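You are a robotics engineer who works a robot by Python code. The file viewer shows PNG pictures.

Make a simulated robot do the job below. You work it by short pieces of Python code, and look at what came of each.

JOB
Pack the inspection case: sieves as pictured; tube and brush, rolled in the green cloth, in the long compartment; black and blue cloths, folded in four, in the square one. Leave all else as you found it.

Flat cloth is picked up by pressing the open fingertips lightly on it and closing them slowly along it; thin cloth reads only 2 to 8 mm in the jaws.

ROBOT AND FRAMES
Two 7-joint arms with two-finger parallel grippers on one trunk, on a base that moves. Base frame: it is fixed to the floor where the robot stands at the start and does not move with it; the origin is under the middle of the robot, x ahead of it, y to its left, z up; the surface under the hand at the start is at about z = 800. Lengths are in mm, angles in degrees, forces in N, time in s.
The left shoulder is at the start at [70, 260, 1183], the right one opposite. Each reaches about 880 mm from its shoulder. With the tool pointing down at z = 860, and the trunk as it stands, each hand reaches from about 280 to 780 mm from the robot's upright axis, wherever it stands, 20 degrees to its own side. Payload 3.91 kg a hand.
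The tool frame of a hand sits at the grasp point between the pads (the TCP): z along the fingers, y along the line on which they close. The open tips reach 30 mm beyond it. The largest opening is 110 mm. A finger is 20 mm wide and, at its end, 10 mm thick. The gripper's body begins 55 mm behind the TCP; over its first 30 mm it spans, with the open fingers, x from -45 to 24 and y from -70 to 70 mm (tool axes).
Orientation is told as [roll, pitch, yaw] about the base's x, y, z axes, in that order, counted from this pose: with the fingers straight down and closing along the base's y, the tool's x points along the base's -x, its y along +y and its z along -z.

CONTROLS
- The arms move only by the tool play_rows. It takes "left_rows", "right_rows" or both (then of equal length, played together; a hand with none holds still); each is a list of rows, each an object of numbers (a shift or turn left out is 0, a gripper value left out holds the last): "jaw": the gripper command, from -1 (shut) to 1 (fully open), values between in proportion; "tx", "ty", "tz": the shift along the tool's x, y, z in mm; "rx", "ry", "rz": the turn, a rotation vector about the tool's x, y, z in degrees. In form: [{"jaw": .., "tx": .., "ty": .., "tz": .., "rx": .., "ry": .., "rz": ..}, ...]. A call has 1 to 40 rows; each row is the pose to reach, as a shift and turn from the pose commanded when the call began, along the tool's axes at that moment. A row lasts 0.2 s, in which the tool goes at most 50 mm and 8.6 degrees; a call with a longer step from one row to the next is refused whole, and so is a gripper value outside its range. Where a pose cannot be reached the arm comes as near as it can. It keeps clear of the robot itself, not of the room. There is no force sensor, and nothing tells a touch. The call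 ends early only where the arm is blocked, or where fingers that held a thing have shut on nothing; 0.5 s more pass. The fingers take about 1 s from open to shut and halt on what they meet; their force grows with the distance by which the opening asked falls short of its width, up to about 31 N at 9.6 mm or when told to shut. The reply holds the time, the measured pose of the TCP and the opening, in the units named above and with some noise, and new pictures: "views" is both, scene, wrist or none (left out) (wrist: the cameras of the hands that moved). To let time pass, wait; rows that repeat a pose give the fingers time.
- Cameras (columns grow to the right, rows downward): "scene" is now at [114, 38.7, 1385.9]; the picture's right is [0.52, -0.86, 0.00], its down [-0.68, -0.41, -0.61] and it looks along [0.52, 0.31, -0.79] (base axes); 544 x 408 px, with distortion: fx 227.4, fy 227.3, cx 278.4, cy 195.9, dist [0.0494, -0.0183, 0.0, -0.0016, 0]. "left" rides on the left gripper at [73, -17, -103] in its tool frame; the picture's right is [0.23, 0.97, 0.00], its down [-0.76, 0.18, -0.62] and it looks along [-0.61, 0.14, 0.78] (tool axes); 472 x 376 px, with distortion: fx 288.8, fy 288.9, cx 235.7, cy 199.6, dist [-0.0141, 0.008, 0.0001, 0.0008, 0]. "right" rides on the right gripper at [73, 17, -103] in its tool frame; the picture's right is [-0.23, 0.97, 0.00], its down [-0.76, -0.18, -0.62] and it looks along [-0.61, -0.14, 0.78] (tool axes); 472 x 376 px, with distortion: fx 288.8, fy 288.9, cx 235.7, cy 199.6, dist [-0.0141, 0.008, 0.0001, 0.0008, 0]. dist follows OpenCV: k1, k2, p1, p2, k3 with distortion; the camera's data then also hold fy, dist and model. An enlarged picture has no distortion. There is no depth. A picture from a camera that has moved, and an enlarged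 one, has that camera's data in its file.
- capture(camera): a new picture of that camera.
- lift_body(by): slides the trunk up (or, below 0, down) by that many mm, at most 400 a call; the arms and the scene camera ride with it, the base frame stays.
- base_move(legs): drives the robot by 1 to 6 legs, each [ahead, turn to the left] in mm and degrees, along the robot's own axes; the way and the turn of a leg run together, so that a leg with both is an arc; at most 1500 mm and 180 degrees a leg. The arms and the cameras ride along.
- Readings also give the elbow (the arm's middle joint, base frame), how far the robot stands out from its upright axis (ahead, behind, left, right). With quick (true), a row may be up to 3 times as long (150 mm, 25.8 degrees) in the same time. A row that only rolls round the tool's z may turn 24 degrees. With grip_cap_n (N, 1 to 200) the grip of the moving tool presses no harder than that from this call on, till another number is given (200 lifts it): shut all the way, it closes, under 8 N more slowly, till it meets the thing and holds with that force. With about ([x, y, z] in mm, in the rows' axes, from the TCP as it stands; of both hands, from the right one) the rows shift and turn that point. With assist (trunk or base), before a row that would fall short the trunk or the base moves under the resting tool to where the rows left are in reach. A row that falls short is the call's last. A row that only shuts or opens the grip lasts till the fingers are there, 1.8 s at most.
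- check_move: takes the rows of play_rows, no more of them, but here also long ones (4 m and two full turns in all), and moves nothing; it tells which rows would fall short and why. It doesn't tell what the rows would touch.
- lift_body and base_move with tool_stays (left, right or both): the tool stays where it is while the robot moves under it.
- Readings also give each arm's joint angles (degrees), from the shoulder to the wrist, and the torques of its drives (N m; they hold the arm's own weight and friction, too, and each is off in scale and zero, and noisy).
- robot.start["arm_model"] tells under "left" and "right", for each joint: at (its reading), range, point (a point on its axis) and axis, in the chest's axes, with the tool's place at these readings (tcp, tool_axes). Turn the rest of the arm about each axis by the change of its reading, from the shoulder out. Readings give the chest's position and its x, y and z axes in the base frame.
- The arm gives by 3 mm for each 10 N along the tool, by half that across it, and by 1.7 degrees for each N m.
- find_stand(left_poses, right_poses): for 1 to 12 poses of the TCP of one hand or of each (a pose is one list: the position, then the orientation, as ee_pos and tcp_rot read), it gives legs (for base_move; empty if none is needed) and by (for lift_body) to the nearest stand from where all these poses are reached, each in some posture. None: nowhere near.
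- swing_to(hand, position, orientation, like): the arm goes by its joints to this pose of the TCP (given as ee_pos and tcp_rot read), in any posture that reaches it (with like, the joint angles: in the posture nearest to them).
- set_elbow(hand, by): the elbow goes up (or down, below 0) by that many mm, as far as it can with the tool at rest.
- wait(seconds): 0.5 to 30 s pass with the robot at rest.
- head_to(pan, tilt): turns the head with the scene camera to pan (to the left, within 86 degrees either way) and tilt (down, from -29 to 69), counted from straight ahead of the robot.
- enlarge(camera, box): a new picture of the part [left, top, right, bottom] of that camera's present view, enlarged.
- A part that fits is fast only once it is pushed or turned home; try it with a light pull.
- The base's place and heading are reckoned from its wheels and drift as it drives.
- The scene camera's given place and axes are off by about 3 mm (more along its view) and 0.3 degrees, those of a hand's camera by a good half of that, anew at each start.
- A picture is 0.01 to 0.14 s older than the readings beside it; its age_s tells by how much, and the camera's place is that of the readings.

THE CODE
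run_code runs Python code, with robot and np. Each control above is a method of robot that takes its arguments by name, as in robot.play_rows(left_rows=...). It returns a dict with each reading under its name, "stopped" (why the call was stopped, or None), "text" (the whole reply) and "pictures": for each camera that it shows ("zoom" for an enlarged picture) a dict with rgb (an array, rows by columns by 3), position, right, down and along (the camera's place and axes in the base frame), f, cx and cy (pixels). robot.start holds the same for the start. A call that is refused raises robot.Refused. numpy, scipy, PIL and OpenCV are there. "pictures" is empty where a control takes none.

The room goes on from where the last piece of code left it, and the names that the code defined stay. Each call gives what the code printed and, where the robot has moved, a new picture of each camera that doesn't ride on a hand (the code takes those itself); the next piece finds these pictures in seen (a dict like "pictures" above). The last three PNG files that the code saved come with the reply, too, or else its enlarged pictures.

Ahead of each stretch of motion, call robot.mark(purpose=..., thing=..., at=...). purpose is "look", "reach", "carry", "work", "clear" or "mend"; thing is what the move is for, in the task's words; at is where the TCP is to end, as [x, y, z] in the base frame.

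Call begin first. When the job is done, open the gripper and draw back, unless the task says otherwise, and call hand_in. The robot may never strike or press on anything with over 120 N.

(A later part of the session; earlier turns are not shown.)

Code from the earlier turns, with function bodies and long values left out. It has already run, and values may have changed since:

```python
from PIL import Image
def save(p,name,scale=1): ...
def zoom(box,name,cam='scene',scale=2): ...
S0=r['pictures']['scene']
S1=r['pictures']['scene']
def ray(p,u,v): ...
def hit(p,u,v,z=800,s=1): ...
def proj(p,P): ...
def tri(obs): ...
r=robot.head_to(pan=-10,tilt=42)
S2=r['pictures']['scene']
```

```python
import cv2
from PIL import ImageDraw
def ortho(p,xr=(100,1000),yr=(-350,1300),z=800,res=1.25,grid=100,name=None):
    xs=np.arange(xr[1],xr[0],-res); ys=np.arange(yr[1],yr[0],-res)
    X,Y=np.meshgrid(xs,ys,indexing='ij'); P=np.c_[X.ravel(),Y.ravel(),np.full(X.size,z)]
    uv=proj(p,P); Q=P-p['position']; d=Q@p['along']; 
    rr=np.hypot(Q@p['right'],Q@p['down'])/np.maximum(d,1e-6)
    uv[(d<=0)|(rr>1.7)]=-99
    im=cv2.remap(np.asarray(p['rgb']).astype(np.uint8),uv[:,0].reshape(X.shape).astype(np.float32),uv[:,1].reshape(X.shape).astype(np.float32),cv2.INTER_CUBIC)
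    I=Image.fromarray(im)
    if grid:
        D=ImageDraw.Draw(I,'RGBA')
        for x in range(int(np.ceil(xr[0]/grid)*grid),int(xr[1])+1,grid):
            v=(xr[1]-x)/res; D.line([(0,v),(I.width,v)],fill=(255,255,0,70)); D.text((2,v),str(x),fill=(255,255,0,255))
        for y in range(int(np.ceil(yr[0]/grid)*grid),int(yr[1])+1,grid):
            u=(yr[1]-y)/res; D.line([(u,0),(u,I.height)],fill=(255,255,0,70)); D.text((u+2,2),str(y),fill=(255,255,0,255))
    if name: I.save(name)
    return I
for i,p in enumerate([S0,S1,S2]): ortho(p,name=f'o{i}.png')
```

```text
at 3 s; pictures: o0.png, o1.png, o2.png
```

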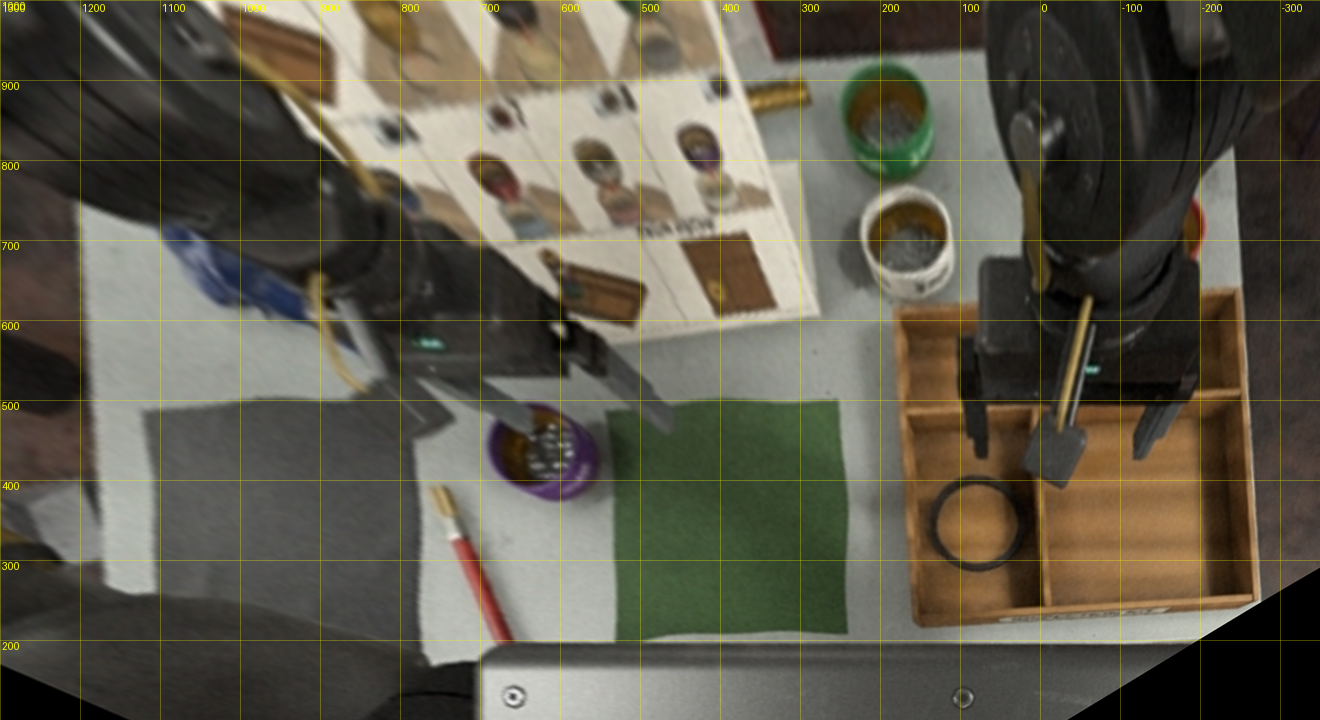

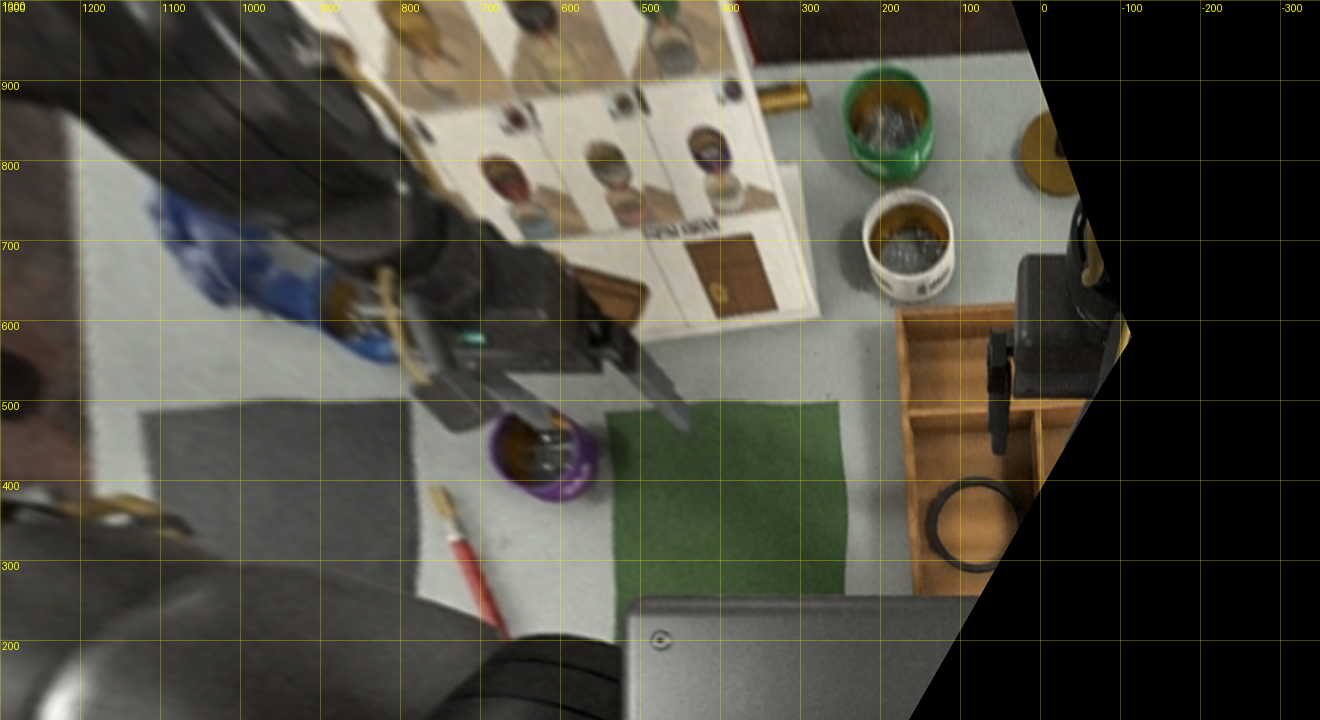

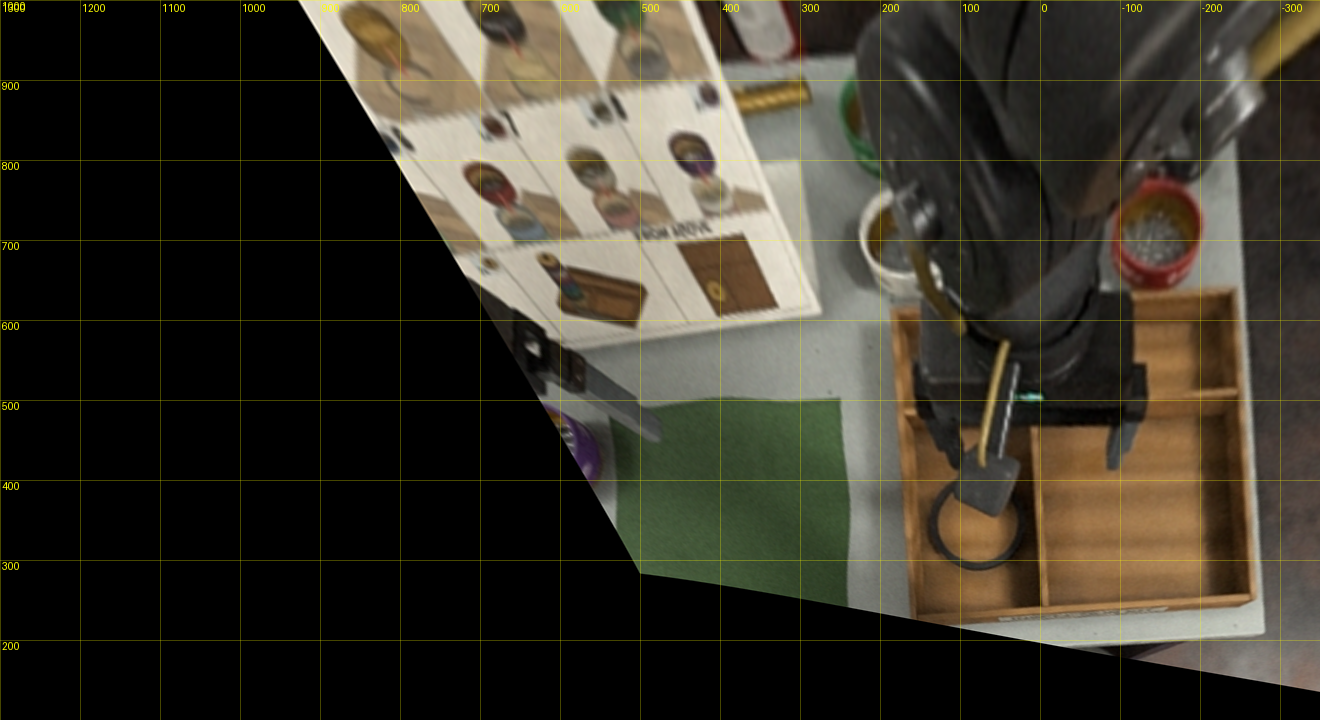

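```python
from scipy.spatial.transform import Rotation as Rot, Slerp
R0=np.diag([-1.,1,-1])
def RM(rpy): return Rot.from_euler('xyz',rpy,degrees=True).as_matrix()@R0
def RPY(R): return Rot.from_matrix(R@R0).as_euler('xyz',degrees=True)
def ori(yaw=0,tilt=0,az=None):
    "yaw about vertical; fingers lean by tilt so that they point towards azimuth az (default yaw)"
    az=yaw if az is None else az
    ax=np.array([np.sin(np.radians(az)),-np.cos(np.radians(az)),0])
    return Rot.from_rotvec(ax*np.radians(tilt)).as_matrix()@RM([0,0,yaw])
last=dict(robot.start)
cmd={}
def sync(h=None):
    for k in ([h] if h else ['left','right']):
        cmd[k]=(np.array(last[k+'_ee_pos'],float),RM(last[k+'_tcp_rot']))
sync()
jawc={'left':1.0,'right':1.0}
def J(w): return float(np.clip(w/55.-1,-1,1))
def upd(r,show=True):
    global last
    last=r
    if show:
        print('t',r['time'],'stopped',r['stopped'])
        for h in ['left','right']: print(' ',h,r[h+'_ee_pos'],r[h+'_tcp_rot'],'w',r[h+'_width'],'elb',r[h+'_elbow'],'q',r[h+'_joint angles'])
        print('  chest',r['chest position'],'base',r['robot x, y, heading'])
    return r
def dense(h,wps,blend=40,start=None):
    "wps: list of (pos,R or None,width or None). Returns a finely sampled, corner-rounded path"
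    p0,Rr=start if start is not None else cmd[h]
    P=[np.array(p0,float)];Rs=[Rr];W=[jawc[h]]
    for w in wps:
        P.append(np.array(w[0],float)); Rs.append(w[1] if len(w)>1 and w[1] is not None else Rs[-1]); W.append(J(w[2]) if len(w)>2 and w[2] is not None else W[-1])
    P=np.array(P); n=len(P)
    L=[max(np.linalg.norm(P[i+1]-P[i]),np.degrees(Rot.from_matrix(Rs[i].T@Rs[i+1]).magnitude())*5.8,1e-3) for i in range(n-1)]
    s=np.r_[0,np.cumsum(L)]; ss=np.linspace(0,s[-1],max(int(s[-1]),2)+1)
    pp=np.c_[[np.interp(ss,s,P[:,k]) for k in range(3)]].T
    for i in range(1,n-1):
        b=min(blend,L[i-1]*.5,L[i]*.5)
        if b<1: continue
        A=np.array([np.interp(s[i]-b,s,P[:,k]) for k in range(3)]);C=np.array([np.interp(s[i]+b,s,P[:,k]) for k in range(3)])
        m=(ss>s[i]-b)&(ss<s[i]+b); t=((ss[m]-s[i]+b)/(2*b))[:,None]
        pp[m]=(1-t)**2*A+2*t*(1-t)*P[i]+t*t*C
    rr=Slerp(s,Rot.from_matrix(np.array(Rs)))(np.clip(ss,0,s[-1])).as_matrix()
    return ss,pp,rr,np.interp(ss,s,W)
def profile(L,v,n=None,v0=.45,v1=.35):
    if n is None:
        n=1
        while True:
            w=_w(n,v0,v1)
            if L*w.max()/w.sum()<=v: break
            n+=1
    w=_w(n,v0,v1); return np.cumsum(w)/w.sum()
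def _w(n,v0,v1):
    i=np.arange(n); return np.minimum(1,np.minimum(v0*(i+1),v1*(n-i)))
def samples(h,wps,v=47,blend=40,n=None,v0=.45,v1=.35,start=None):
    ss,pp,rr,ww=dense(h,wps,blend,start); f=profile(ss[-1],v,n,v0,v1)
    idx=np.clip(np.round(f*(len(ss)-1)).astype(int),0,len(ss)-1)
    return [(pp[i],rr[i],float(ww[i])) for i in idx]
def torows(h,S):
    p0,Rr=cmd[h]; rows=[]
    for p,R,w in S:
        t=Rr.T@(p-p0); rv=np.degrees(Rot.from_matrix(Rr.T@R).as_rotvec())
        rows.append(dict(tx=float(t[0]),ty=float(t[1]),tz=float(t[2]),rx=float(rv[0]),ry=float(rv[1]),rz=float(rv[2]),jaw=float(w)))
    return rows
def play(L=None,R=None,views='none',show=True,**kw):
    n=max(len(L or []),len(R or []))
    for a in range(0,n,40):
        args={}
        for h,S in (('left',L),('right',R)):
            if S:
                S=S+[S[-1]]*(n-len(S)); args[h+'_rows']=torows(h,S[a:a+40])
        r=robot.play_rows(views=views if a+40>=n else 'none',**args,**kw)
        for h,S in (('left',L),('right',R)):
            if S:
                S=S+[S[-1]]*(n-len(S)); e=S[a:a+40][-1]; cmd[h]=(e[0].copy(),e[1].copy()); jawc[h]=e[2]
        upd(r,show and a+40>=n)
        if r['stopped']:
            print('STOPPED',r['stopped']); print(r['text']); sync(); break
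    return r
def move(L=None,R=None,v=47,blend=40,v0=.45,v1=.35,**kw):
    n=max(len(samples(h,w,v,blend,None,v0,v1)) for h,w in (('left',L),('right',R)) if w)
    return play(samples('left',L,v,blend,n,v0,v1) if L else None,samples('right',R,v,blend,n,v0,v1) if R else None,**kw)
def check(h,wps):
    S=[(np.array(w[0],float),w[1] if len(w)>1 and w[1] is not None else cmd[h][1],jawc[h]) for w in wps]
    r=robot.check_move(**{h+'_rows':torows(h,S)}); return r['text']
def grip(h,w,**kw):
    hs=['left','right'] if h=='both' else [h]
    S={k:[(cmd[k][0],cmd[k][1],J(w))] for k in hs}
    return play(S.get('left'),S.get('right'),**kw)
def cap(cam,name=None,s=2):
    p=robot.capture(camera=cam)['pictures'][cam]
    if name: save(p,name,s)
    return p
# card
B1=np.array([607,276,800.]);B2=np.array([567,590,800.]); e=(B2-B1)/np.linalg.norm(B2-B1)
for p,(u,v) in ((S0,(792,193)),(S1,(1131,421)),(S2,(326,377))):
    o,d=ray(p,(u+.5)/2.5-.5,(v+.5)/2.5-.5); print(o+d*((B1-o)@e)/(d@e))
print(tri([(S0,792,193,2.5),(S1,1131,421,2.5),(S2,326,377,2.5)]))
print(check('left',[([450,720,1100],ori(20))]))
print(check('right',[([790,-170,830],ori(0))]))
print(check('right',[([790,-170,830],ori(0,20))]))
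print(check('left',[([810,184,830],ori(0))]))
print(check('left',[([870,380,815],ori(0,20))]))
```

```text
[ 751.5  294.4 1066.3]
[ 757.2  295.1 1060.9]
[ 766.7  296.3 1058. ]
(array([ 777.1,  302.7, 1052.1]), [2.4, 1.7, 1.1])
left hand would fall short: row 1 (row 1: joint 3, 5 at its end (1 is at the shoulder); short by 230.0 mm and 12.0 degrees; another posture of the arm reaches the last pose; with assist the robot looks for a place from which the rows are in reach)
right hand would fall short: row 1 (row 1: joint 3, 7 at its end (1 is at the shoulder); short by 282.0 mm and 0.0 degrees; no clear posture reaches the last pose from here; it does with the base 100.0 mm ahead and 0.0 to the left and the trunk moved by -150.0; with assist the robot looks for a place from which the rows are in reach)
right hand would fall short: row 1 (row 1: joint 3, 7 at its end (1 is at the shoulder); short by 252.0 mm and 9.0 degrees; another posture of the arm reaches the last pose; with assist the robot looks for a place from which the rows are in reach)
left hand would fall short: row 1 (row 1: joint 3 at its end (1 is at the shoulder); short by 116.0 mm and 0.0 degrees; no clear posture reaches the last pose from here; it does with the base 200.0 mm ahead and 0.0 to the left; with assist the robot looks for a place from which the rows are in reach)
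left hand would fall short: row 1 (row 1: joint 3 at its end (1 is at the shoulder); short by 107.0 mm and 4.0 degrees; no clear posture reaches the last pose from here; it does with the base 200.0 mm ahead and 0.0 to the left; with assist the robot looks for a place from which the rows are in reach)
at 3 s; pictures: scene
```

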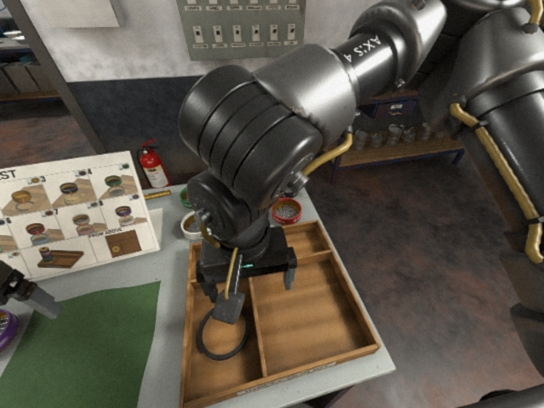

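```python
from scipy.optimize import least_squares
AM=robot.start['arm_model']
def _rot(a,t):
    K=np.array([[0,-a[2],a[1]],[a[2],0,-a[0]],[-a[1],a[0],0]]); return np.eye(3)+np.sin(t)*K+(1-np.cos(t))*K@K
_A={h:dict(at=np.array(AM[h]['at']),rg=np.array(AM[h]['range']),pt=np.array(AM[h]['point']),ax=np.array([np.array(a)/np.linalg.norm(a) for a in AM[h]['axis']]),tcp=np.array(AM[h]['tcp']),R=Rot.from_matrix(np.array(AM[h]['tool_axes']).T).as_matrix()) for h in AM}
def chest(r=None):
    r=r or last; return np.array(r['chest position'],float),np.array(r['chest axes'],float).T
def mkchest(x,y,hd,z): return np.array([x,y,z],float),Rot.from_euler('z',hd,degrees=True).as_matrix()
def fk(h,q,ch=None,jac=False):
    m=_A[h]; c,C=ch if ch is not None else chest(); R=C.copy(); t=c.copy(); pts=[];axs=[]
    for i in range(7):
        pts.append(R@m['pt'][i]+t); axs.append(R@m['ax'][i])
        Q=_rot(m['ax'][i],np.radians(q[i]-m['at'][i])); t=t+R@(m['pt'][i]-Q@m['pt'][i]); R=R@Q
    p=R@m['tcp']+t; Rt=R@m['R']; pts=np.array(pts);axs=np.array(axs)
    if jac: return p,Rt,pts,np.r_[np.cross(axs,p-pts).T,axs.T*200]*np.pi/180
    return p,Rt,pts
def ik(h,p,R,q0,ch=None,it=60,mar=1.,cen=0.):
    m=_A[h]; lo=m['rg'][:,0]+mar; hi=m['rg'][:,1]-mar; q=np.clip(np.array(q0,float),lo,hi); mid=(lo+hi)/2; hw=(hi-lo)/2
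    for k in range(it):
        pp,RR,_,Jm=fk(h,q,ch,True); e=np.r_[p-pp,200*Rot.from_matrix(R@RR.T).as_rotvec()]
        if np.linalg.norm(e)<.2 and (cen==0 or k>25): break
        fr=np.ones(7,bool)
        for _ in range(4):
            Jf=Jm*fr; Ji=Jf.T@np.linalg.inv(Jf@Jf.T+.02*np.eye(6)); dq=Ji@e
            if cen and k<25:
                g=-cen*((q-mid)/hw)**7/hw*2000*fr; dq=dq+np.clip((np.eye(7)-Ji@Jf)@g,-4,4)
            b=((q<=lo+1e-6)&(dq<0))|((q>=hi-1e-6)&(dq>0))
            if not (b&fr).any(): break
            fr&=~b
        dq*=min(1,15/np.abs(dq).max()) if np.abs(dq).max()>0 else 1; q=np.clip(q+dq,lo,hi)
    pp,RR,_=fk(h,q,ch); return q,np.linalg.norm(np.r_[p-pp,200*Rot.from_matrix(R@RR.T).as_rotvec()])
def margin(h,q): rg=_A[h]['rg']; return np.minimum(q-rg[:,0],rg[:,1]-q)
def ikall(h,p,R,ch=None,n=25,seed=0):
    g=np.random.default_rng(seed); rg=_A[h]['rg']; out=[]
    for i in range(n):
        q,e=ik(h,np.array(p,float),R,g.uniform(rg[:,0],rg[:,1]),ch,it=70,cen=1)
        if e<1 and not any(np.abs(q-o).max()<15 for o in out): out.append(q)
    return sorted(out,key=lambda q:-margin(h,q).min())
for h in AM:
    print(h,fk(h,last[h+'_joint angles'])[0],fk(h,np.zeros(7)))
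for h,p,R in (('left',[450,720,1100],ori(20)),('left',[590,800,830],ori(40)),('left',[340,76,900],ori(0)),('right',[340,76,900],ori(0)),('right',[690,-150,830],ori(0)),('right',[790,-170,830],ori(0,20))):
    print(h,p)
    for q in ikall(h,p,R): print('   ',q,round(margin(h,q).min()),fk(h,q)[2][3])
```

```text
left [ 358.1  387.  1015.2] (array([ 70.1, 259.9, 304.8]), array([[-1.,  0.,  0.],
       [ 0.,  1., -0.],
       [-0., -0., -1.]]), array([[  70. ,  187.7, 1182.9],
       [  70. ,  260.1, 1182.9],
       [  70. ,  260. , 1069.3],
       [ 101. ,  260. ,  804.4],
       [  70. ,  260. ,  572.4],
       [  70. ,  260. ,  494.8],
       [  70. ,  259.9,  439.8]]))
right [ 317.1   -3.2 1054.1] (array([  70. , -260.3,  304.7]), array([[-1., -0., -0.],
       [-0.,  1., -0.],
       [ 0., -0., -1.]]), array([[  70. , -187.8, 1182.8],
       [  70. , -260.2, 1182.8],
       [  70. , -260.2, 1069.2],
       [ 101. , -260.2,  804.4],
       [  70.1, -260.3,  572.3],
       [  70. , -260.2,  494.7],
       [  70. , -260.3,  439.7]]))
left [450, 720, 1100]
    [ 129.1   35.3  114.7   52.1   70.    53.9 -160.1] 12 [ 305.3  501.7 1357.3]
    [-37.7 135.4  -9.5  58.4 -56.4  57.5 110. ] 12 [ 256.8  529.5 1374.5]
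    [141.9  34.7 136.8  67.7  11.9  62.3 157.6] 10 [ 272.4  493.  1404.1]
    [-35.2 140.8 -26.7  66.3 -25.3  61.6 132.4] 6 [ 256.4  510.4 1399.2]
    [143.8  36.4 143.8  68.   -4.7  62.5 146.4] 3 [ 263.7  499.2 1405.2]
    [ -49.6  145.2  -63.7   54.5   65.6   55.2 -163.7] 2 [ 303.7  498.8 1363.4]
    [ -55.   142.6  -70.7   43.4   83.    48.5 -148.9] 1 [ 307.6  513.1 1336.9]
left [590, 800, 830]
left [340, 76, 900]
    [ 106.     4.1 -113.9  132.6  -62.6   -2.7 -145.6] 11 [ 438.2  258.5 1275.6]
right [340, 76, 900]
    [ 105.8  -16.7 -109.4  108.9  -62.6    6.8 -145.4] 6 [ 413.6 -123.6 1269.2]
right [690, -150, 830]
    [ 66.   -3.2  -3.4  23.  -61.9 -88.   66.2] 20 [ 427.7 -237.1 1057.5]
    [  53.    -8.2   -9.7   49.3   12.8 -103.    -0.1] 12 [ 386.8 -200.8  982. ]
    [ 62.5 -13.9  -9.8  28.1  58.6 -92.9 -41.8] 9 [ 409.  -164.4 1041.1]
    [  86.5  -11.7  138.3   22.8   62.1   42.2 -113.6] 9 [ 442.7 -203.6 1137.2]
    [  87.7   -7.4 -139.9   26.4  -60.    41.6  136.5] 7 [ 441.4 -191.4 1144.1]
right [790, -170, 830]
    [ 65.6  -3.4 -13.   22.6 -18.  -66.9  28.2] 20 [ 426.2 -230.7 1054.6]
    [ 64.1  -9.1  -1.5  24.2  14.9 -68.1  -6.4] 14 [ 419.6 -199.3 1047.8]
at 3 s; pictures: none, as the robot has not moved
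```

```python
o,d=ray(S0,(486+.5)/2.5-.5,(132+.5)/2.5-.5); print('card top left',o+d*(1060-o[2])/d[2])
qB={'left':np.array([30,15,0,70,0,-90,0.]),'right':np.array([30,15,0,70,0,-90,0.])}
qA={h:np.array(last[h+'_joint angles']) for h in ('left','right')}
def fam(h,p,R,ch):
    out=''
    for nm,q0 in (('A',qA[h]),('B',qB[h])):
        q,e=ik(h,np.array(p,float),R,q0,ch,it=80,cen=1)
        out+=f' | {nm} '+(f'{np.round(q).astype(int)} m{margin(h,q).min():.0f} el{np.round(fk(h,q,ch)[2][3]).astype(int)}' if e<1 else f'x{e:.0f}')
    return out
for z in (1183,1330):
  ch=mkchest(0,0,0,z); print('trunk',z)
  for h,p,a in (('right',[340,76,850],(0,0)),('right',[340,76,850],(50,25)),('right',[340,76,1050],(50,25)),('right',[340,76,1100],(50,25)),('left',[340,76,850],(-30,25)),('left',[340,76,1050],(-30,25)),('right',[795,-170,835],(5,30)),('right',[800,-20,845],(18,30)),('left',[812,184,835],(-5,30)),('left',[420,591,835],(40,25)),('left',[590,800,835],(45,30)),
     ('left',[300,150,830],(0,0)),('left',[600,150,830],(0,0)),('left',[300,150,830],(90,0)),('left',[300,150,830],(-90,0)),('left',[600,150,830],(-90,0)),('left',[450,90,830],(-90,55,0)),('left',[450,90,830],(-90,20,180)),('left',[450,90,830],(90,55,0)),('left',[450,90,830],(90,20,180))):
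    print(h,p,a,fam(h,p,ori(*a),ch))
```

```text
card top left [ 699.4  720.8 1060. ]
trunk 1183
right [340, 76, 850] (0, 0)  | A [  97  -17 -112  105  -65    1 -149] m6 el[ 421 -120 1217] | B x67
right [340, 76, 850] (50, 25)  | A x26 | B [  14   -6  -59  123   12 -111    0] m4 el[ 175 -195  824]
right [340, 76, 1050] (50, 25)  | A x18 | B x77
right [340, 76, 1100] (50, 25)  | A x23 | B x100
left [340, 76, 850] (-30, 25)  | A x26 | B [ -11  -21  -12  141  -31 -114    0] m1 el[ 34 117 833]
left [340, 76, 1050] (-30, 25)  | A x43 | B x132
right [795, -170, 835] (5, 30)  | A x117 | B [ 55  -3 -10  43 -10 -68  15] m20 el[ 396 -236  989]
right [800, -20, 845] (18, 30)  | A x134 | B x5
left [812, 184, 835] (-5, 30)  | A [  82   -3 -135   16  -37   21  132] m12 el[ 440  215 1109] | B [ 59  -3  -8  33  -9 -62  12] m20 el[ 411  238 1018]
left [420, 591, 835] (40, 25)  | A [  81   83 -102  110  -58  -31  151] m21 el[ 143  632 1165] | B [  12   13   40  112    9 -105   -9] m10 el[171 365 832]
left [590, 800, 835] (45, 30)  | A [  78   47 -132   15  -32   26  136] m13 el[ 333  522 1105] | B [ 51  38  29  31   2 -61  -4] m29 el[ 311  507 1024]
left [300, 150, 830] (0, 0)  | A x71 | B x59
left [600, 150, 830] (0, 0)  | A [  91   12 -114   71  -68    8  150] m16 el[ 446  310 1178] | B x17
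left [300, 150, 830] (90, 0)  | A x45 | B x45
left [300, 150, 830] (-90, 0)  | A [  96   10 -125  141  -62  -22  124] m3 el[ 447  299 1204] | B x59
left [600, 150, 830] (-90, 0)  | A [  93   11 -119   72  -64   11   63] m20 el[ 447  306 1190] | B x17
left [450, 90, 830] (-90, 55, 0)  | A x41 | B [  45   24  -83  126  -36 -103   29] m12 el[324 388 932]
left [450, 90, 830] (-90, 20, 180)  | A [  95    7 -120   91  -63   24   83] m21 el[ 449  282 1198] | B x119
left [450, 90, 830] (90, 55, 0)  | A x21 | B [ -6 -15 -39 125  71 -47  35] m8 el[ 57 141 823]
left [450, 90, 830] (90, 20, 180)  | A x172 | B x119
trunk 1330
right [340, 76, 850] (0, 0)  | A [  74  -17 -120   87  -65  -14 -165] m6 el[ 406 -123 1220] | B [  12  -10  -56   93   13 -108   44] m7 el[ 162 -168  973]
right [340, 76, 850] (50, 25)  | A x61 | B [  3  -1 -50 106 -15 -83  15] m22 el[ 111 -229  954]
right [340, 76, 1050] (50, 25)  | A x20 | B x19
right [340, 76, 1100] (50, 25)  | A x17 | B x45
left [340, 76, 850] (-30, 25)  | A [  58   18 -108  120  -67  -64  152] m17 el[ 376  347 1124] | B [ -7  12 -37 121 -13 -84  23] m23 el[ 49 322 956]
left [340, 76, 1050] (-30, 25)  | A x33 | B x35
right [795, -170, 835] (5, 30)  | A x142 | B x26
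right [800, -20, 845] (18, 30)  | A x167 | B x56
left [812, 184, 835] (-5, 30)  | A x43 | B x39
left [420, 591, 835] (40, 25)  | A [ 52  73 -97  93 -31 -33 140] m32 el[ 180  612 1240] | B [  9   5  46  94  -2 -79  -5] m28 el[147 316 963]
left [590, 800, 835] (45, 30)  | A x56 | B x49
left [300, 150, 830] (0, 0)  | A x20 | B [ -10    7  -28  120    5 -108   24] m7 el[ 32 294 954]
left [600, 150, 830] (0, 0)  | A [  71    6 -105   45  -65   -2  131] m19 el[ 426  269 1198] | B [ 32  -6 -10  61   1 -94  11] m17 el[ 295  213 1028]
left [300, 150, 830] (90, 0)  | A [   8   22  -64  119   55 -111  101] m4 el[134 377 975] | B [  -4   15  -42  120   26 -109  109] m6 el[ 66 336 958]
left [300, 150, 830] (-90, 0)  | A [  69   17 -122  118  -65  -35   99] m19 el[ 409  345 1182] | B [ -12    2  -21  120   -7 -108  -63] m7 el[ 19 265 954]
left [600, 150, 830] (-90, 0)  | A [  73    5 -113   47  -61    3   46] m23 el[ 429  267 1209] | B [ 36  -4  -4  55 -44 -92 -40] m19 el[ 318  231 1044]
left [450, 90, 830] (-90, 55, 0)  | A x10 | B [  64    9 -136  102  -10  -90   55] m11 el[ 400  296 1145]
left [450, 90, 830] (-90, 20, 180)  | A [  75    3 -119   69  -64   15   68] m20 el[ 431  254 1215] | B x18
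left [450, 90, 830] (90, 55, 0)  | A [  8  12 -70  98  65 -45  97] m19 el[132 311 959] | B [ -7   0 -42 100  46 -35  82] m23 el[ 43 240 952]
left [450, 90, 830] (90, 20, 180)  | A x38 | B x18
at 3 s; pictures: none, as the robot has not moved
```

```python
robot.mark(purpose='look',thing='pan of the sieve nest',at=[358.6,387.4,1015.2])
upd(robot.lift_body(by=200,tool_stays='both')); sync()
for w in ([([300,700,1020],ori(0))],[([330,720,1020],ori(0,15,45))],[([330,720,1020],ori(-20,15,45))],[([250,680,1000],ori(0))]):
    print(w[0][0],check('left',w))
```

```text
t 6.7 stopped None
  left [358.6, 387.5, 1014.5] [0.0, 0.0, 0.0] w 109.9 elb [287.0, 571.0, 1408.0] q [102.2, 58.4, -135.2, 127.6, -57.8, -14.9, 152.3]
  right [317.3, -2.6, 1053.4] [-0.1, 0.0, 0.0] w 109.9 elb [440.0, -179.0, 1412.0] q [96.2, -8.0, -111.5, 122.5, -67.8, -6.5, -141.9]
  chest [0.3, 0.2, 1382.9] base [0.8, 1.7, -0.0]
[300, 700, 1020] every row is in reach
[330, 720, 1020] every row is in reach
[330, 720, 1020] every row is in reach
[250, 680, 1000] every row is in reach
at 7 s; pictures: scene
```

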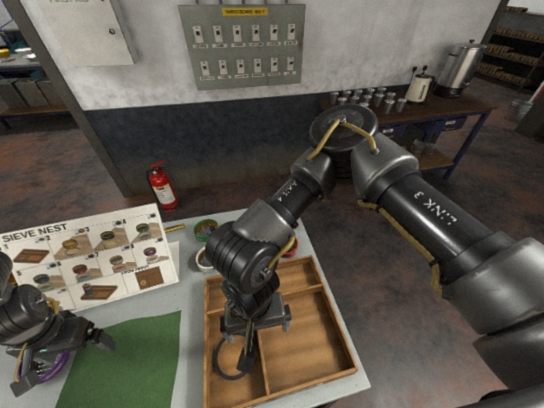

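```python
S3=seen['scene']
robot.mark(purpose='look',thing='pan of the sieve nest',at=[330,720,1020])
move(L=[([330,720,1020],ori(0,15,45))])
r=upd(robot.head_to(pan=40,tilt=42),False); S4=r['pictures']['scene']; save(S4,'s.png',2.5)
L1=cap('left','l.png')
```

```text
t 9.7 stopped None
  left [329.5, 719.4, 1020.4] [10.5, -10.5, -1.1] w 109.9 elb [67.0, 639.0, 1368.0] q [95.5, 94.8, -117.5, 90.7, -56.6, -10.3, 84.7]
  right [317.1, -3.0, 1053.8] [0.0, 0.0, -0.1] w 109.9 elb [440.0, -180.0, 1412.0] q [96.3, -7.9, -111.4, 122.7, -67.8, -6.5, -141.8]
  chest [0.2, 0.4, 1382.4] base [0.8, 1.7, -0.0]
at 11 s; pictures: scene, s.png, l.png
```

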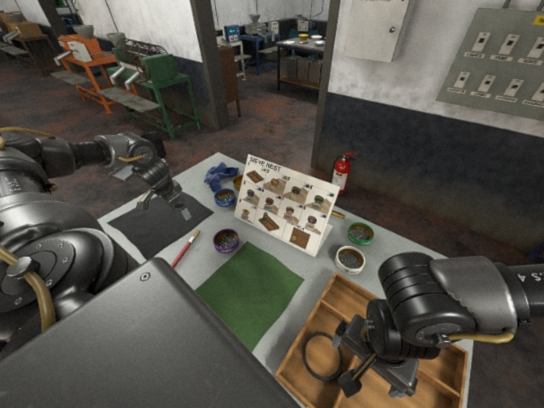

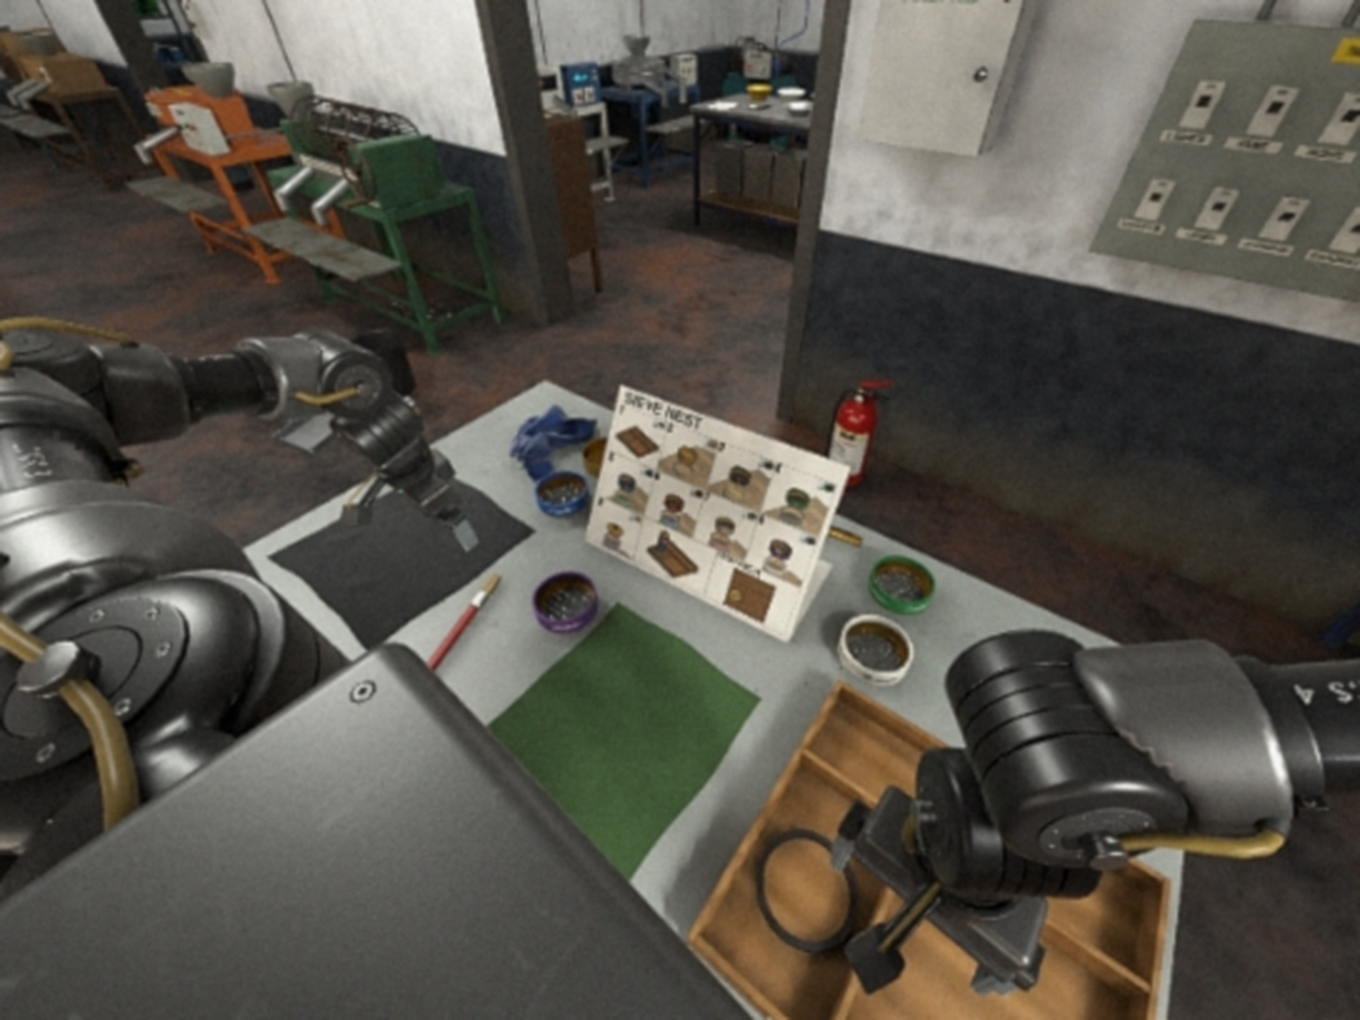

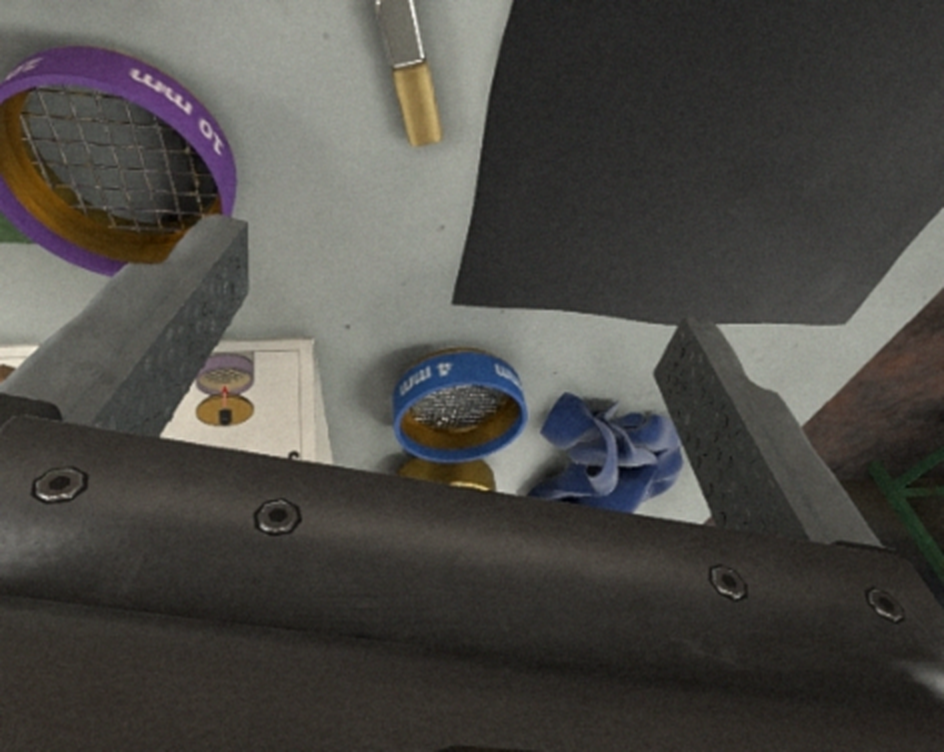

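```python
Z4a=zoom([195,145,285,235],'z1.png')
Z4b=zoom([230,148,345,260],'z2.png')
Z4c=zoom([325,210,385,280],'z3.png')
print(Z4a['rgb'].shape,Z4c['rgb'].shape,{k:v for k,v in Z4c.items() if k!='rgb'})
```

```text
(410, 544, 3) (410, 544, 3) {'position': array([ 114.2,   54.1, 1600.1]), 'right': array([ 0.6, -0.8,  0. ]), 'down': array([-0.5, -0.4, -0.7]), 'along': array([ 0.6,  0.5, -0.7]), 'f': 1339.0, 'cx': -175.9, 'cy': -82.4, 'age_s': 0.039}
at 11 s; pictures: z1.png, z2.png, z3.png
```

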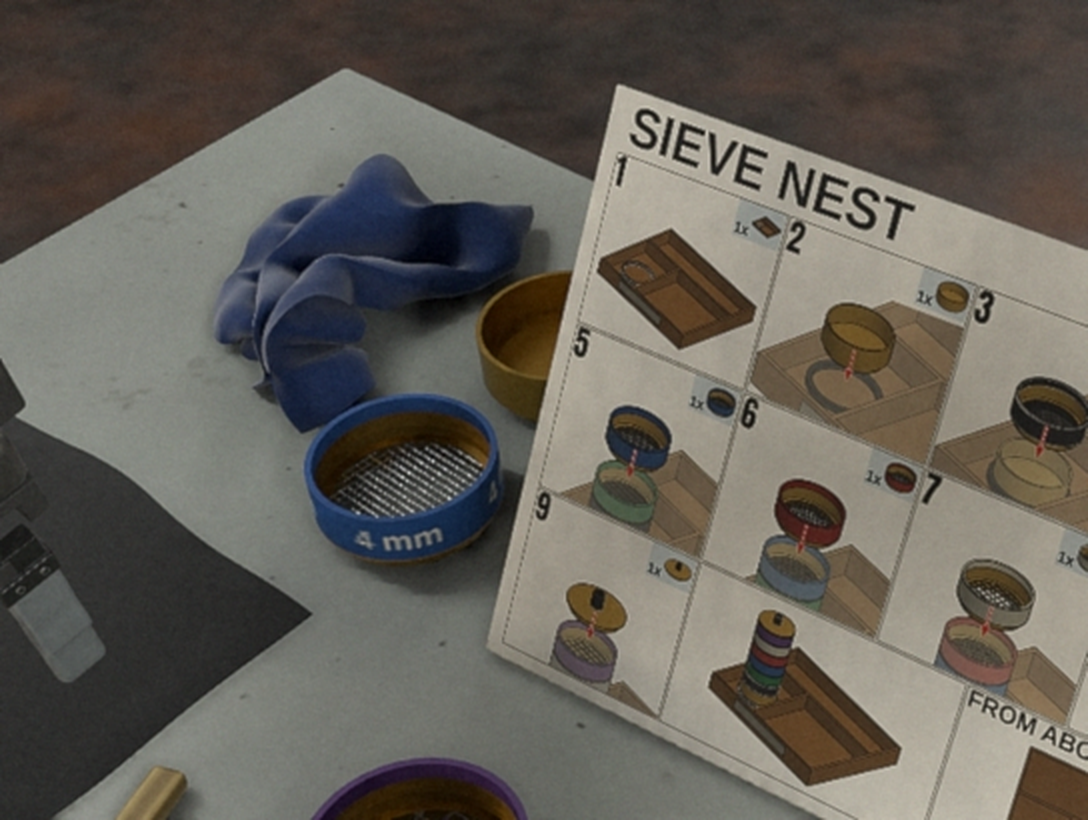

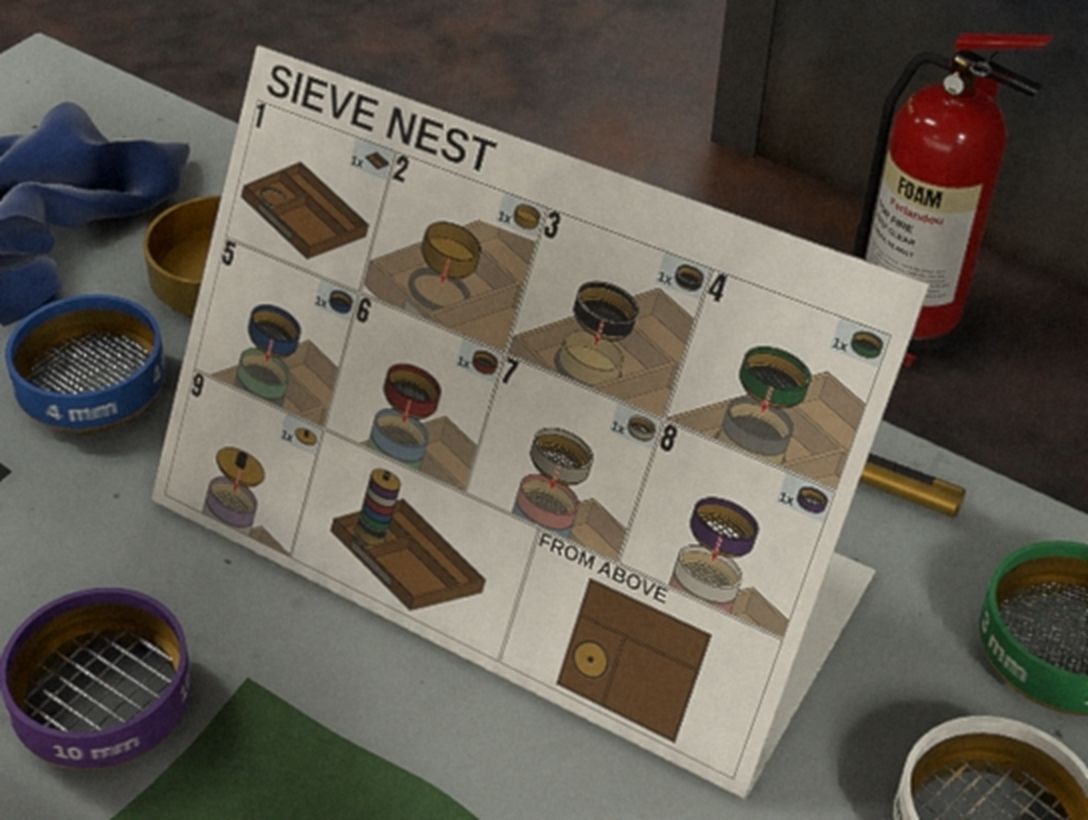

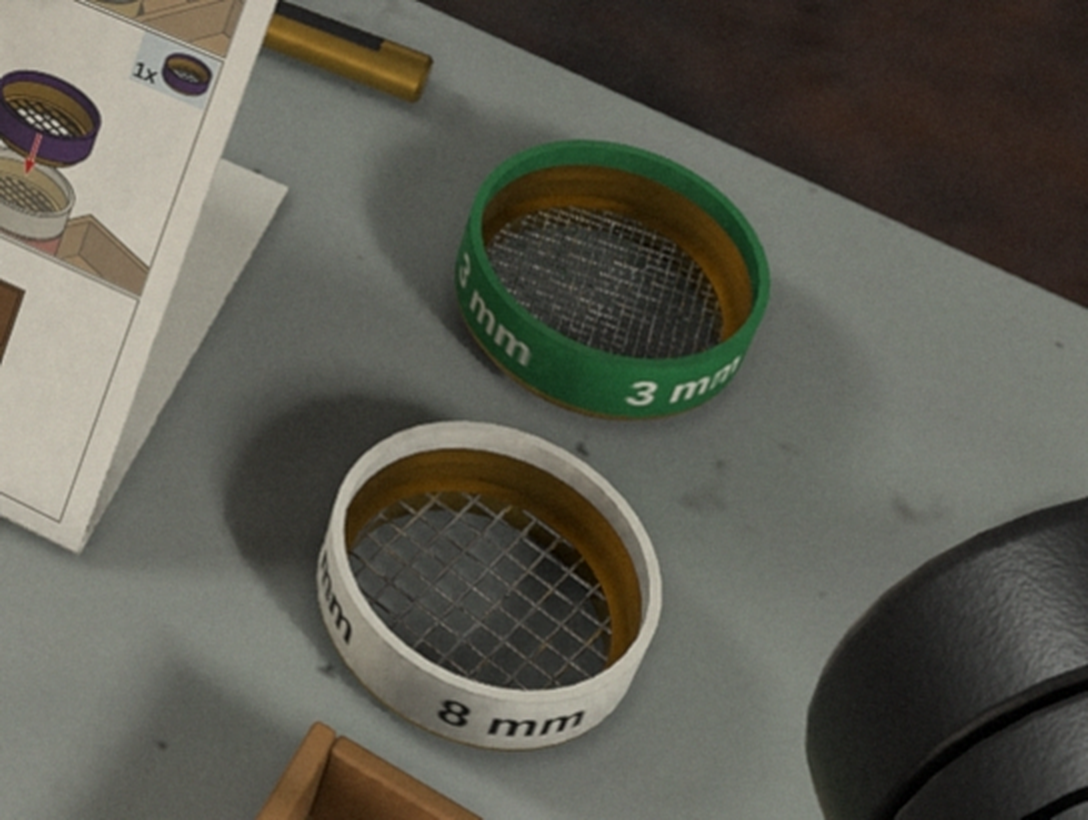

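```python
def circ(c,r,z,n=90):
    a=np.linspace(0,2*np.pi,n,endpoint=False); return np.c_[c[0]+r*np.cos(a),c[1]+r*np.sin(a),np.full(n,z)]
def fitc(obs,z=None,r=None,x0=None):
    "obs: list of (pic,scale,[(u,v)..])"
    rays=[ray(p,(u+.5)/s-.5,(v+.5)/s-.5) for p,s,pts in obs for u,v in pts]
    O=np.array([a for a,b in rays]);D=np.array([b for a,b in rays])
    def pts(zz): return (O+D*((zz-O[:,2])/D[:,2])[:,None])[:,:2]
    z0=z or (x0 or 845); c0=pts(z0).mean(0)
    def f(x):
        zz=z or x[2]; rr=r or x[3]; return np.r_[np.linalg.norm(pts(zz)-x[:2],axis=1)-rr,1e-4*(x[2]-z0),1e-4*(x[3]-50)]
    s=least_squares(f,[c0[0],c0[1],z0,50]); x=s.x
    if z: x[2]=z
    if r: x[3]=r
    return x,round(float(np.std(s.fun)),2)
def overlay(p,curves,name,s=2,col=(255,0,255)):
    im=Image.fromarray(np.asarray(p['rgb']).astype(np.uint8)); im=im.resize((int(im.width*s),int(im.height*s)),Image.LANCZOS); D=ImageDraw.Draw(im)
    for C in curves:
        for u,v in (proj(p,C)+.5)*s-.5: D.ellipse([u-1,v-1,u+1,v+1],fill=col)
    im.save(name)
blueZ=[(305,470),(330,424),(410,393),(470,408),(499,452),(470,500),(390,527),(330,511)]
blueL=[(393,425),(410,397),(460,381),(505,392),(527,416),(510,446),(460,462),(412,452)]
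print('blue',fitc([(Z4a,2,blueZ),(L1,2,blueL)]))
print('blue Z',[fitc([(Z4a,2,blueZ)],z=z) for z in (835,845)])
white=[(335,520),(365,450),(460,421),(560,445),(635,510),(661,590),(630,665),(530,697),(430,665),(360,600)]
green=[(470,230),(500,168),(580,140),(670,160),(745,215),(769,280),(740,338),(655,368),(560,345),(495,292)]
for z in (835,845): print('white',fitc([(Z4c,2,white)],z=z),'green',fitc([(Z4c,2,green)],z=z))
pur=[(2,665),(30,615),(110,587),(165,604),(189,650),(160,710),(85,737),(25,720)]
print('purple',fitc([(Z4b,2,pur)],z=842))
print('pan',fitc([(Z4a,2,[(476,330),(490,298),(525,278),(568,270),(487,357),(515,374),(545,378)])],z=842))
for n,(u,v) in dict(cardBL=(487,650),tabcorner=(345,68),bk=(312,613),bluecorner=(303,433)).items(): print(n,hit(Z4a,u,v,800,2))
print('tube end',hit(Z4c,422,78,810,2),hit(Z4c,270,25,810,2),hit(Z4c,432,57,810,2),hit(Z4c,413,100,810,2),'card',hit(Z4c,80,552,800,2),hit(Z4c,289,187,800,2))
print('card TL',tri([(Z4b,258,45,2),(S0,486,132,2.5)]),'TR',tri([(Z4b,928,283,2),(S0,792,193,2.5),(S1,1131,421,2.5)]))
print('bk corner',tri([(Z4a,312,613,2),(L1,452,303,2)]),'card BL',tri([(Z4a,487,650,2),(L1,314,339,2)]))
ortho(S4,name='o.png')
```

```text
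blue (array([588.5, 801.7, 838.8,  53.1]), 3.23)
blue Z [(array([593.3, 808.9, 835. ,  53.8]), 1.05), (array([587.1, 799. , 845. ,  53.1]), 1.04)]
white (array([673.7, 159.3, 835. ,  52.3]), 0.44) green (array([818.3, 184.2, 835. ,  52.7]), 0.65)
white (array([666.4, 158. , 845. ,  51.6]), 0.44) green (array([809.1, 182.5, 845. ,  52. ]), 0.64)
purple (array([420.8, 592.1, 842. ,  52.5]), 0.61)
pan (array([728.3, 822.2, 842. ,  51.9]), 0.43)
cardBL [545.3 692.4 800. ]
tabcorner [ 867.  1207.1  800. ]
bk [503.2 784.1 800. ]
bluecorner [592. 905. 800.]
tube end [872.9 286.8 810. ] [859.5 348.4 810. ] [885.9 289.2 810. ] [859.9 283.8 810. ] card [607.  273.9 800. ] [797.2 301.8 800. ]
card TL (array([ 697.1,  717.4, 1061.5]), [0.5, 0.5]) TR (array([ 753.1,  294.6, 1064.3]), [0.4, 1.1, 1.5])
bk corner (array([498. , 777.3, 803.5]), [3.6, 3.6]) card BL (array([539.8, 685.7, 805.5]), [2.5, 2.5])
at 11 s; pictures: o.png
```

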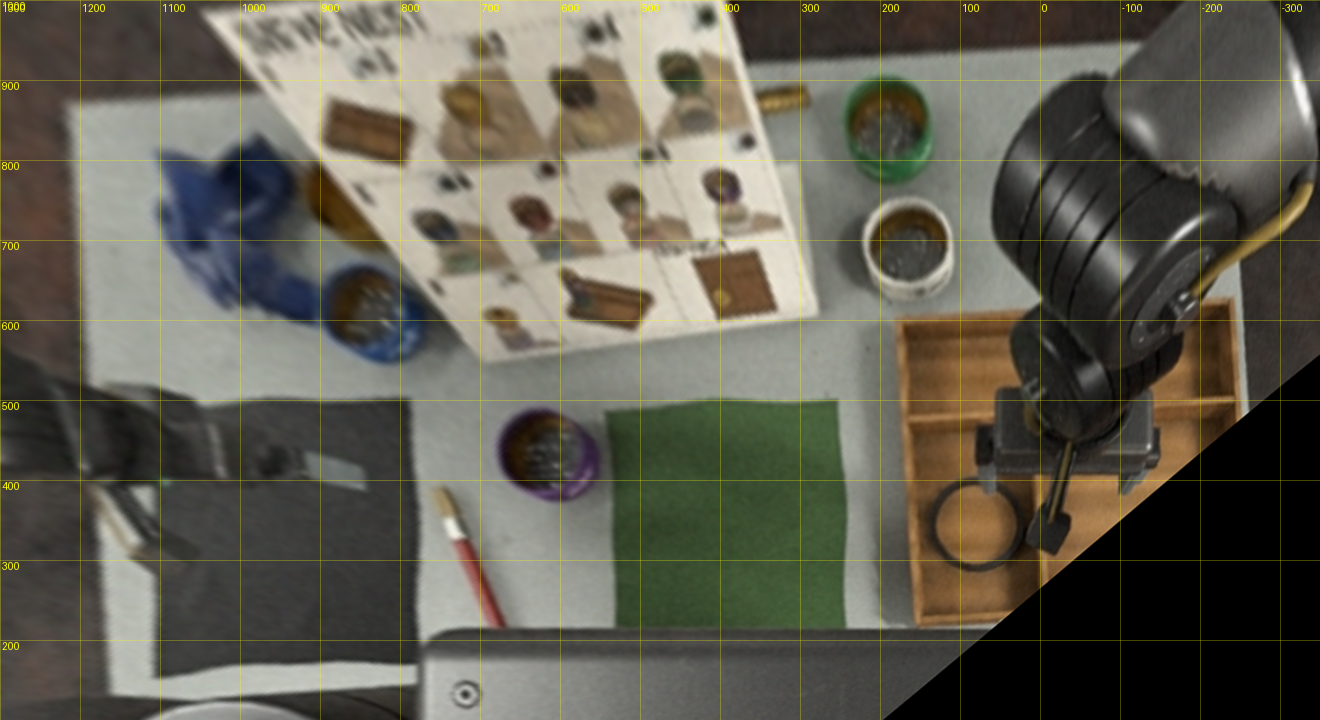

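```python
S4r=dict(S4); S4r['position']=S4['position']-np.array([0,0,199.6])
print('chest corner',tri([(S0,268,522,2.5),(S1,632,621,2.5),(S4r,392,643,2.5)]),'screw',tri([(S0,240,571,2.5),(S1,609,658,2.5),(S4r,362,690,2.5)]))
print('case c4',tri([(S0,800,460,2.5),(S1,1049,700,2.5),(S4,839,683,2.5),(S2,473,610,2.5)]))
print('case c1',tri([(S0,652,731,2.5),(S4,691,935,2.5)]))
RW=robot.start['pictures']; R00=cap('right','r.png')
Z4d=zoom([270,265,400,400],'z1.png')
save(S3,'s.png',2.5)
for n,(u,v) in dict(tabFR=(988,922)).items(): print(n,hit(S2,u,v,800,2.5))
print('tab FL', hit(S4,243,549,800,2.5))
```

```text
chest corner (array([ 129.2,  176.4, 1262.1]), [0.2, 0.4, 0.2]) screw (array([ 117.2,  165.4, 1266.1]), [0.2, 0.3, 0.5])
case c4 (array([561.9, 166.2, 861.4]), [3.1, 1.6, 2.1, 2.5])
case c1 (array([223.5, 154.5, 799.9]), [0.9, 0.9])
tabFR [ 209.1 -278.4  800. ]
tab FL [ 133.1 1159.8  800. ]
at 11 s; pictures: r.png, z1.png, s.png
```

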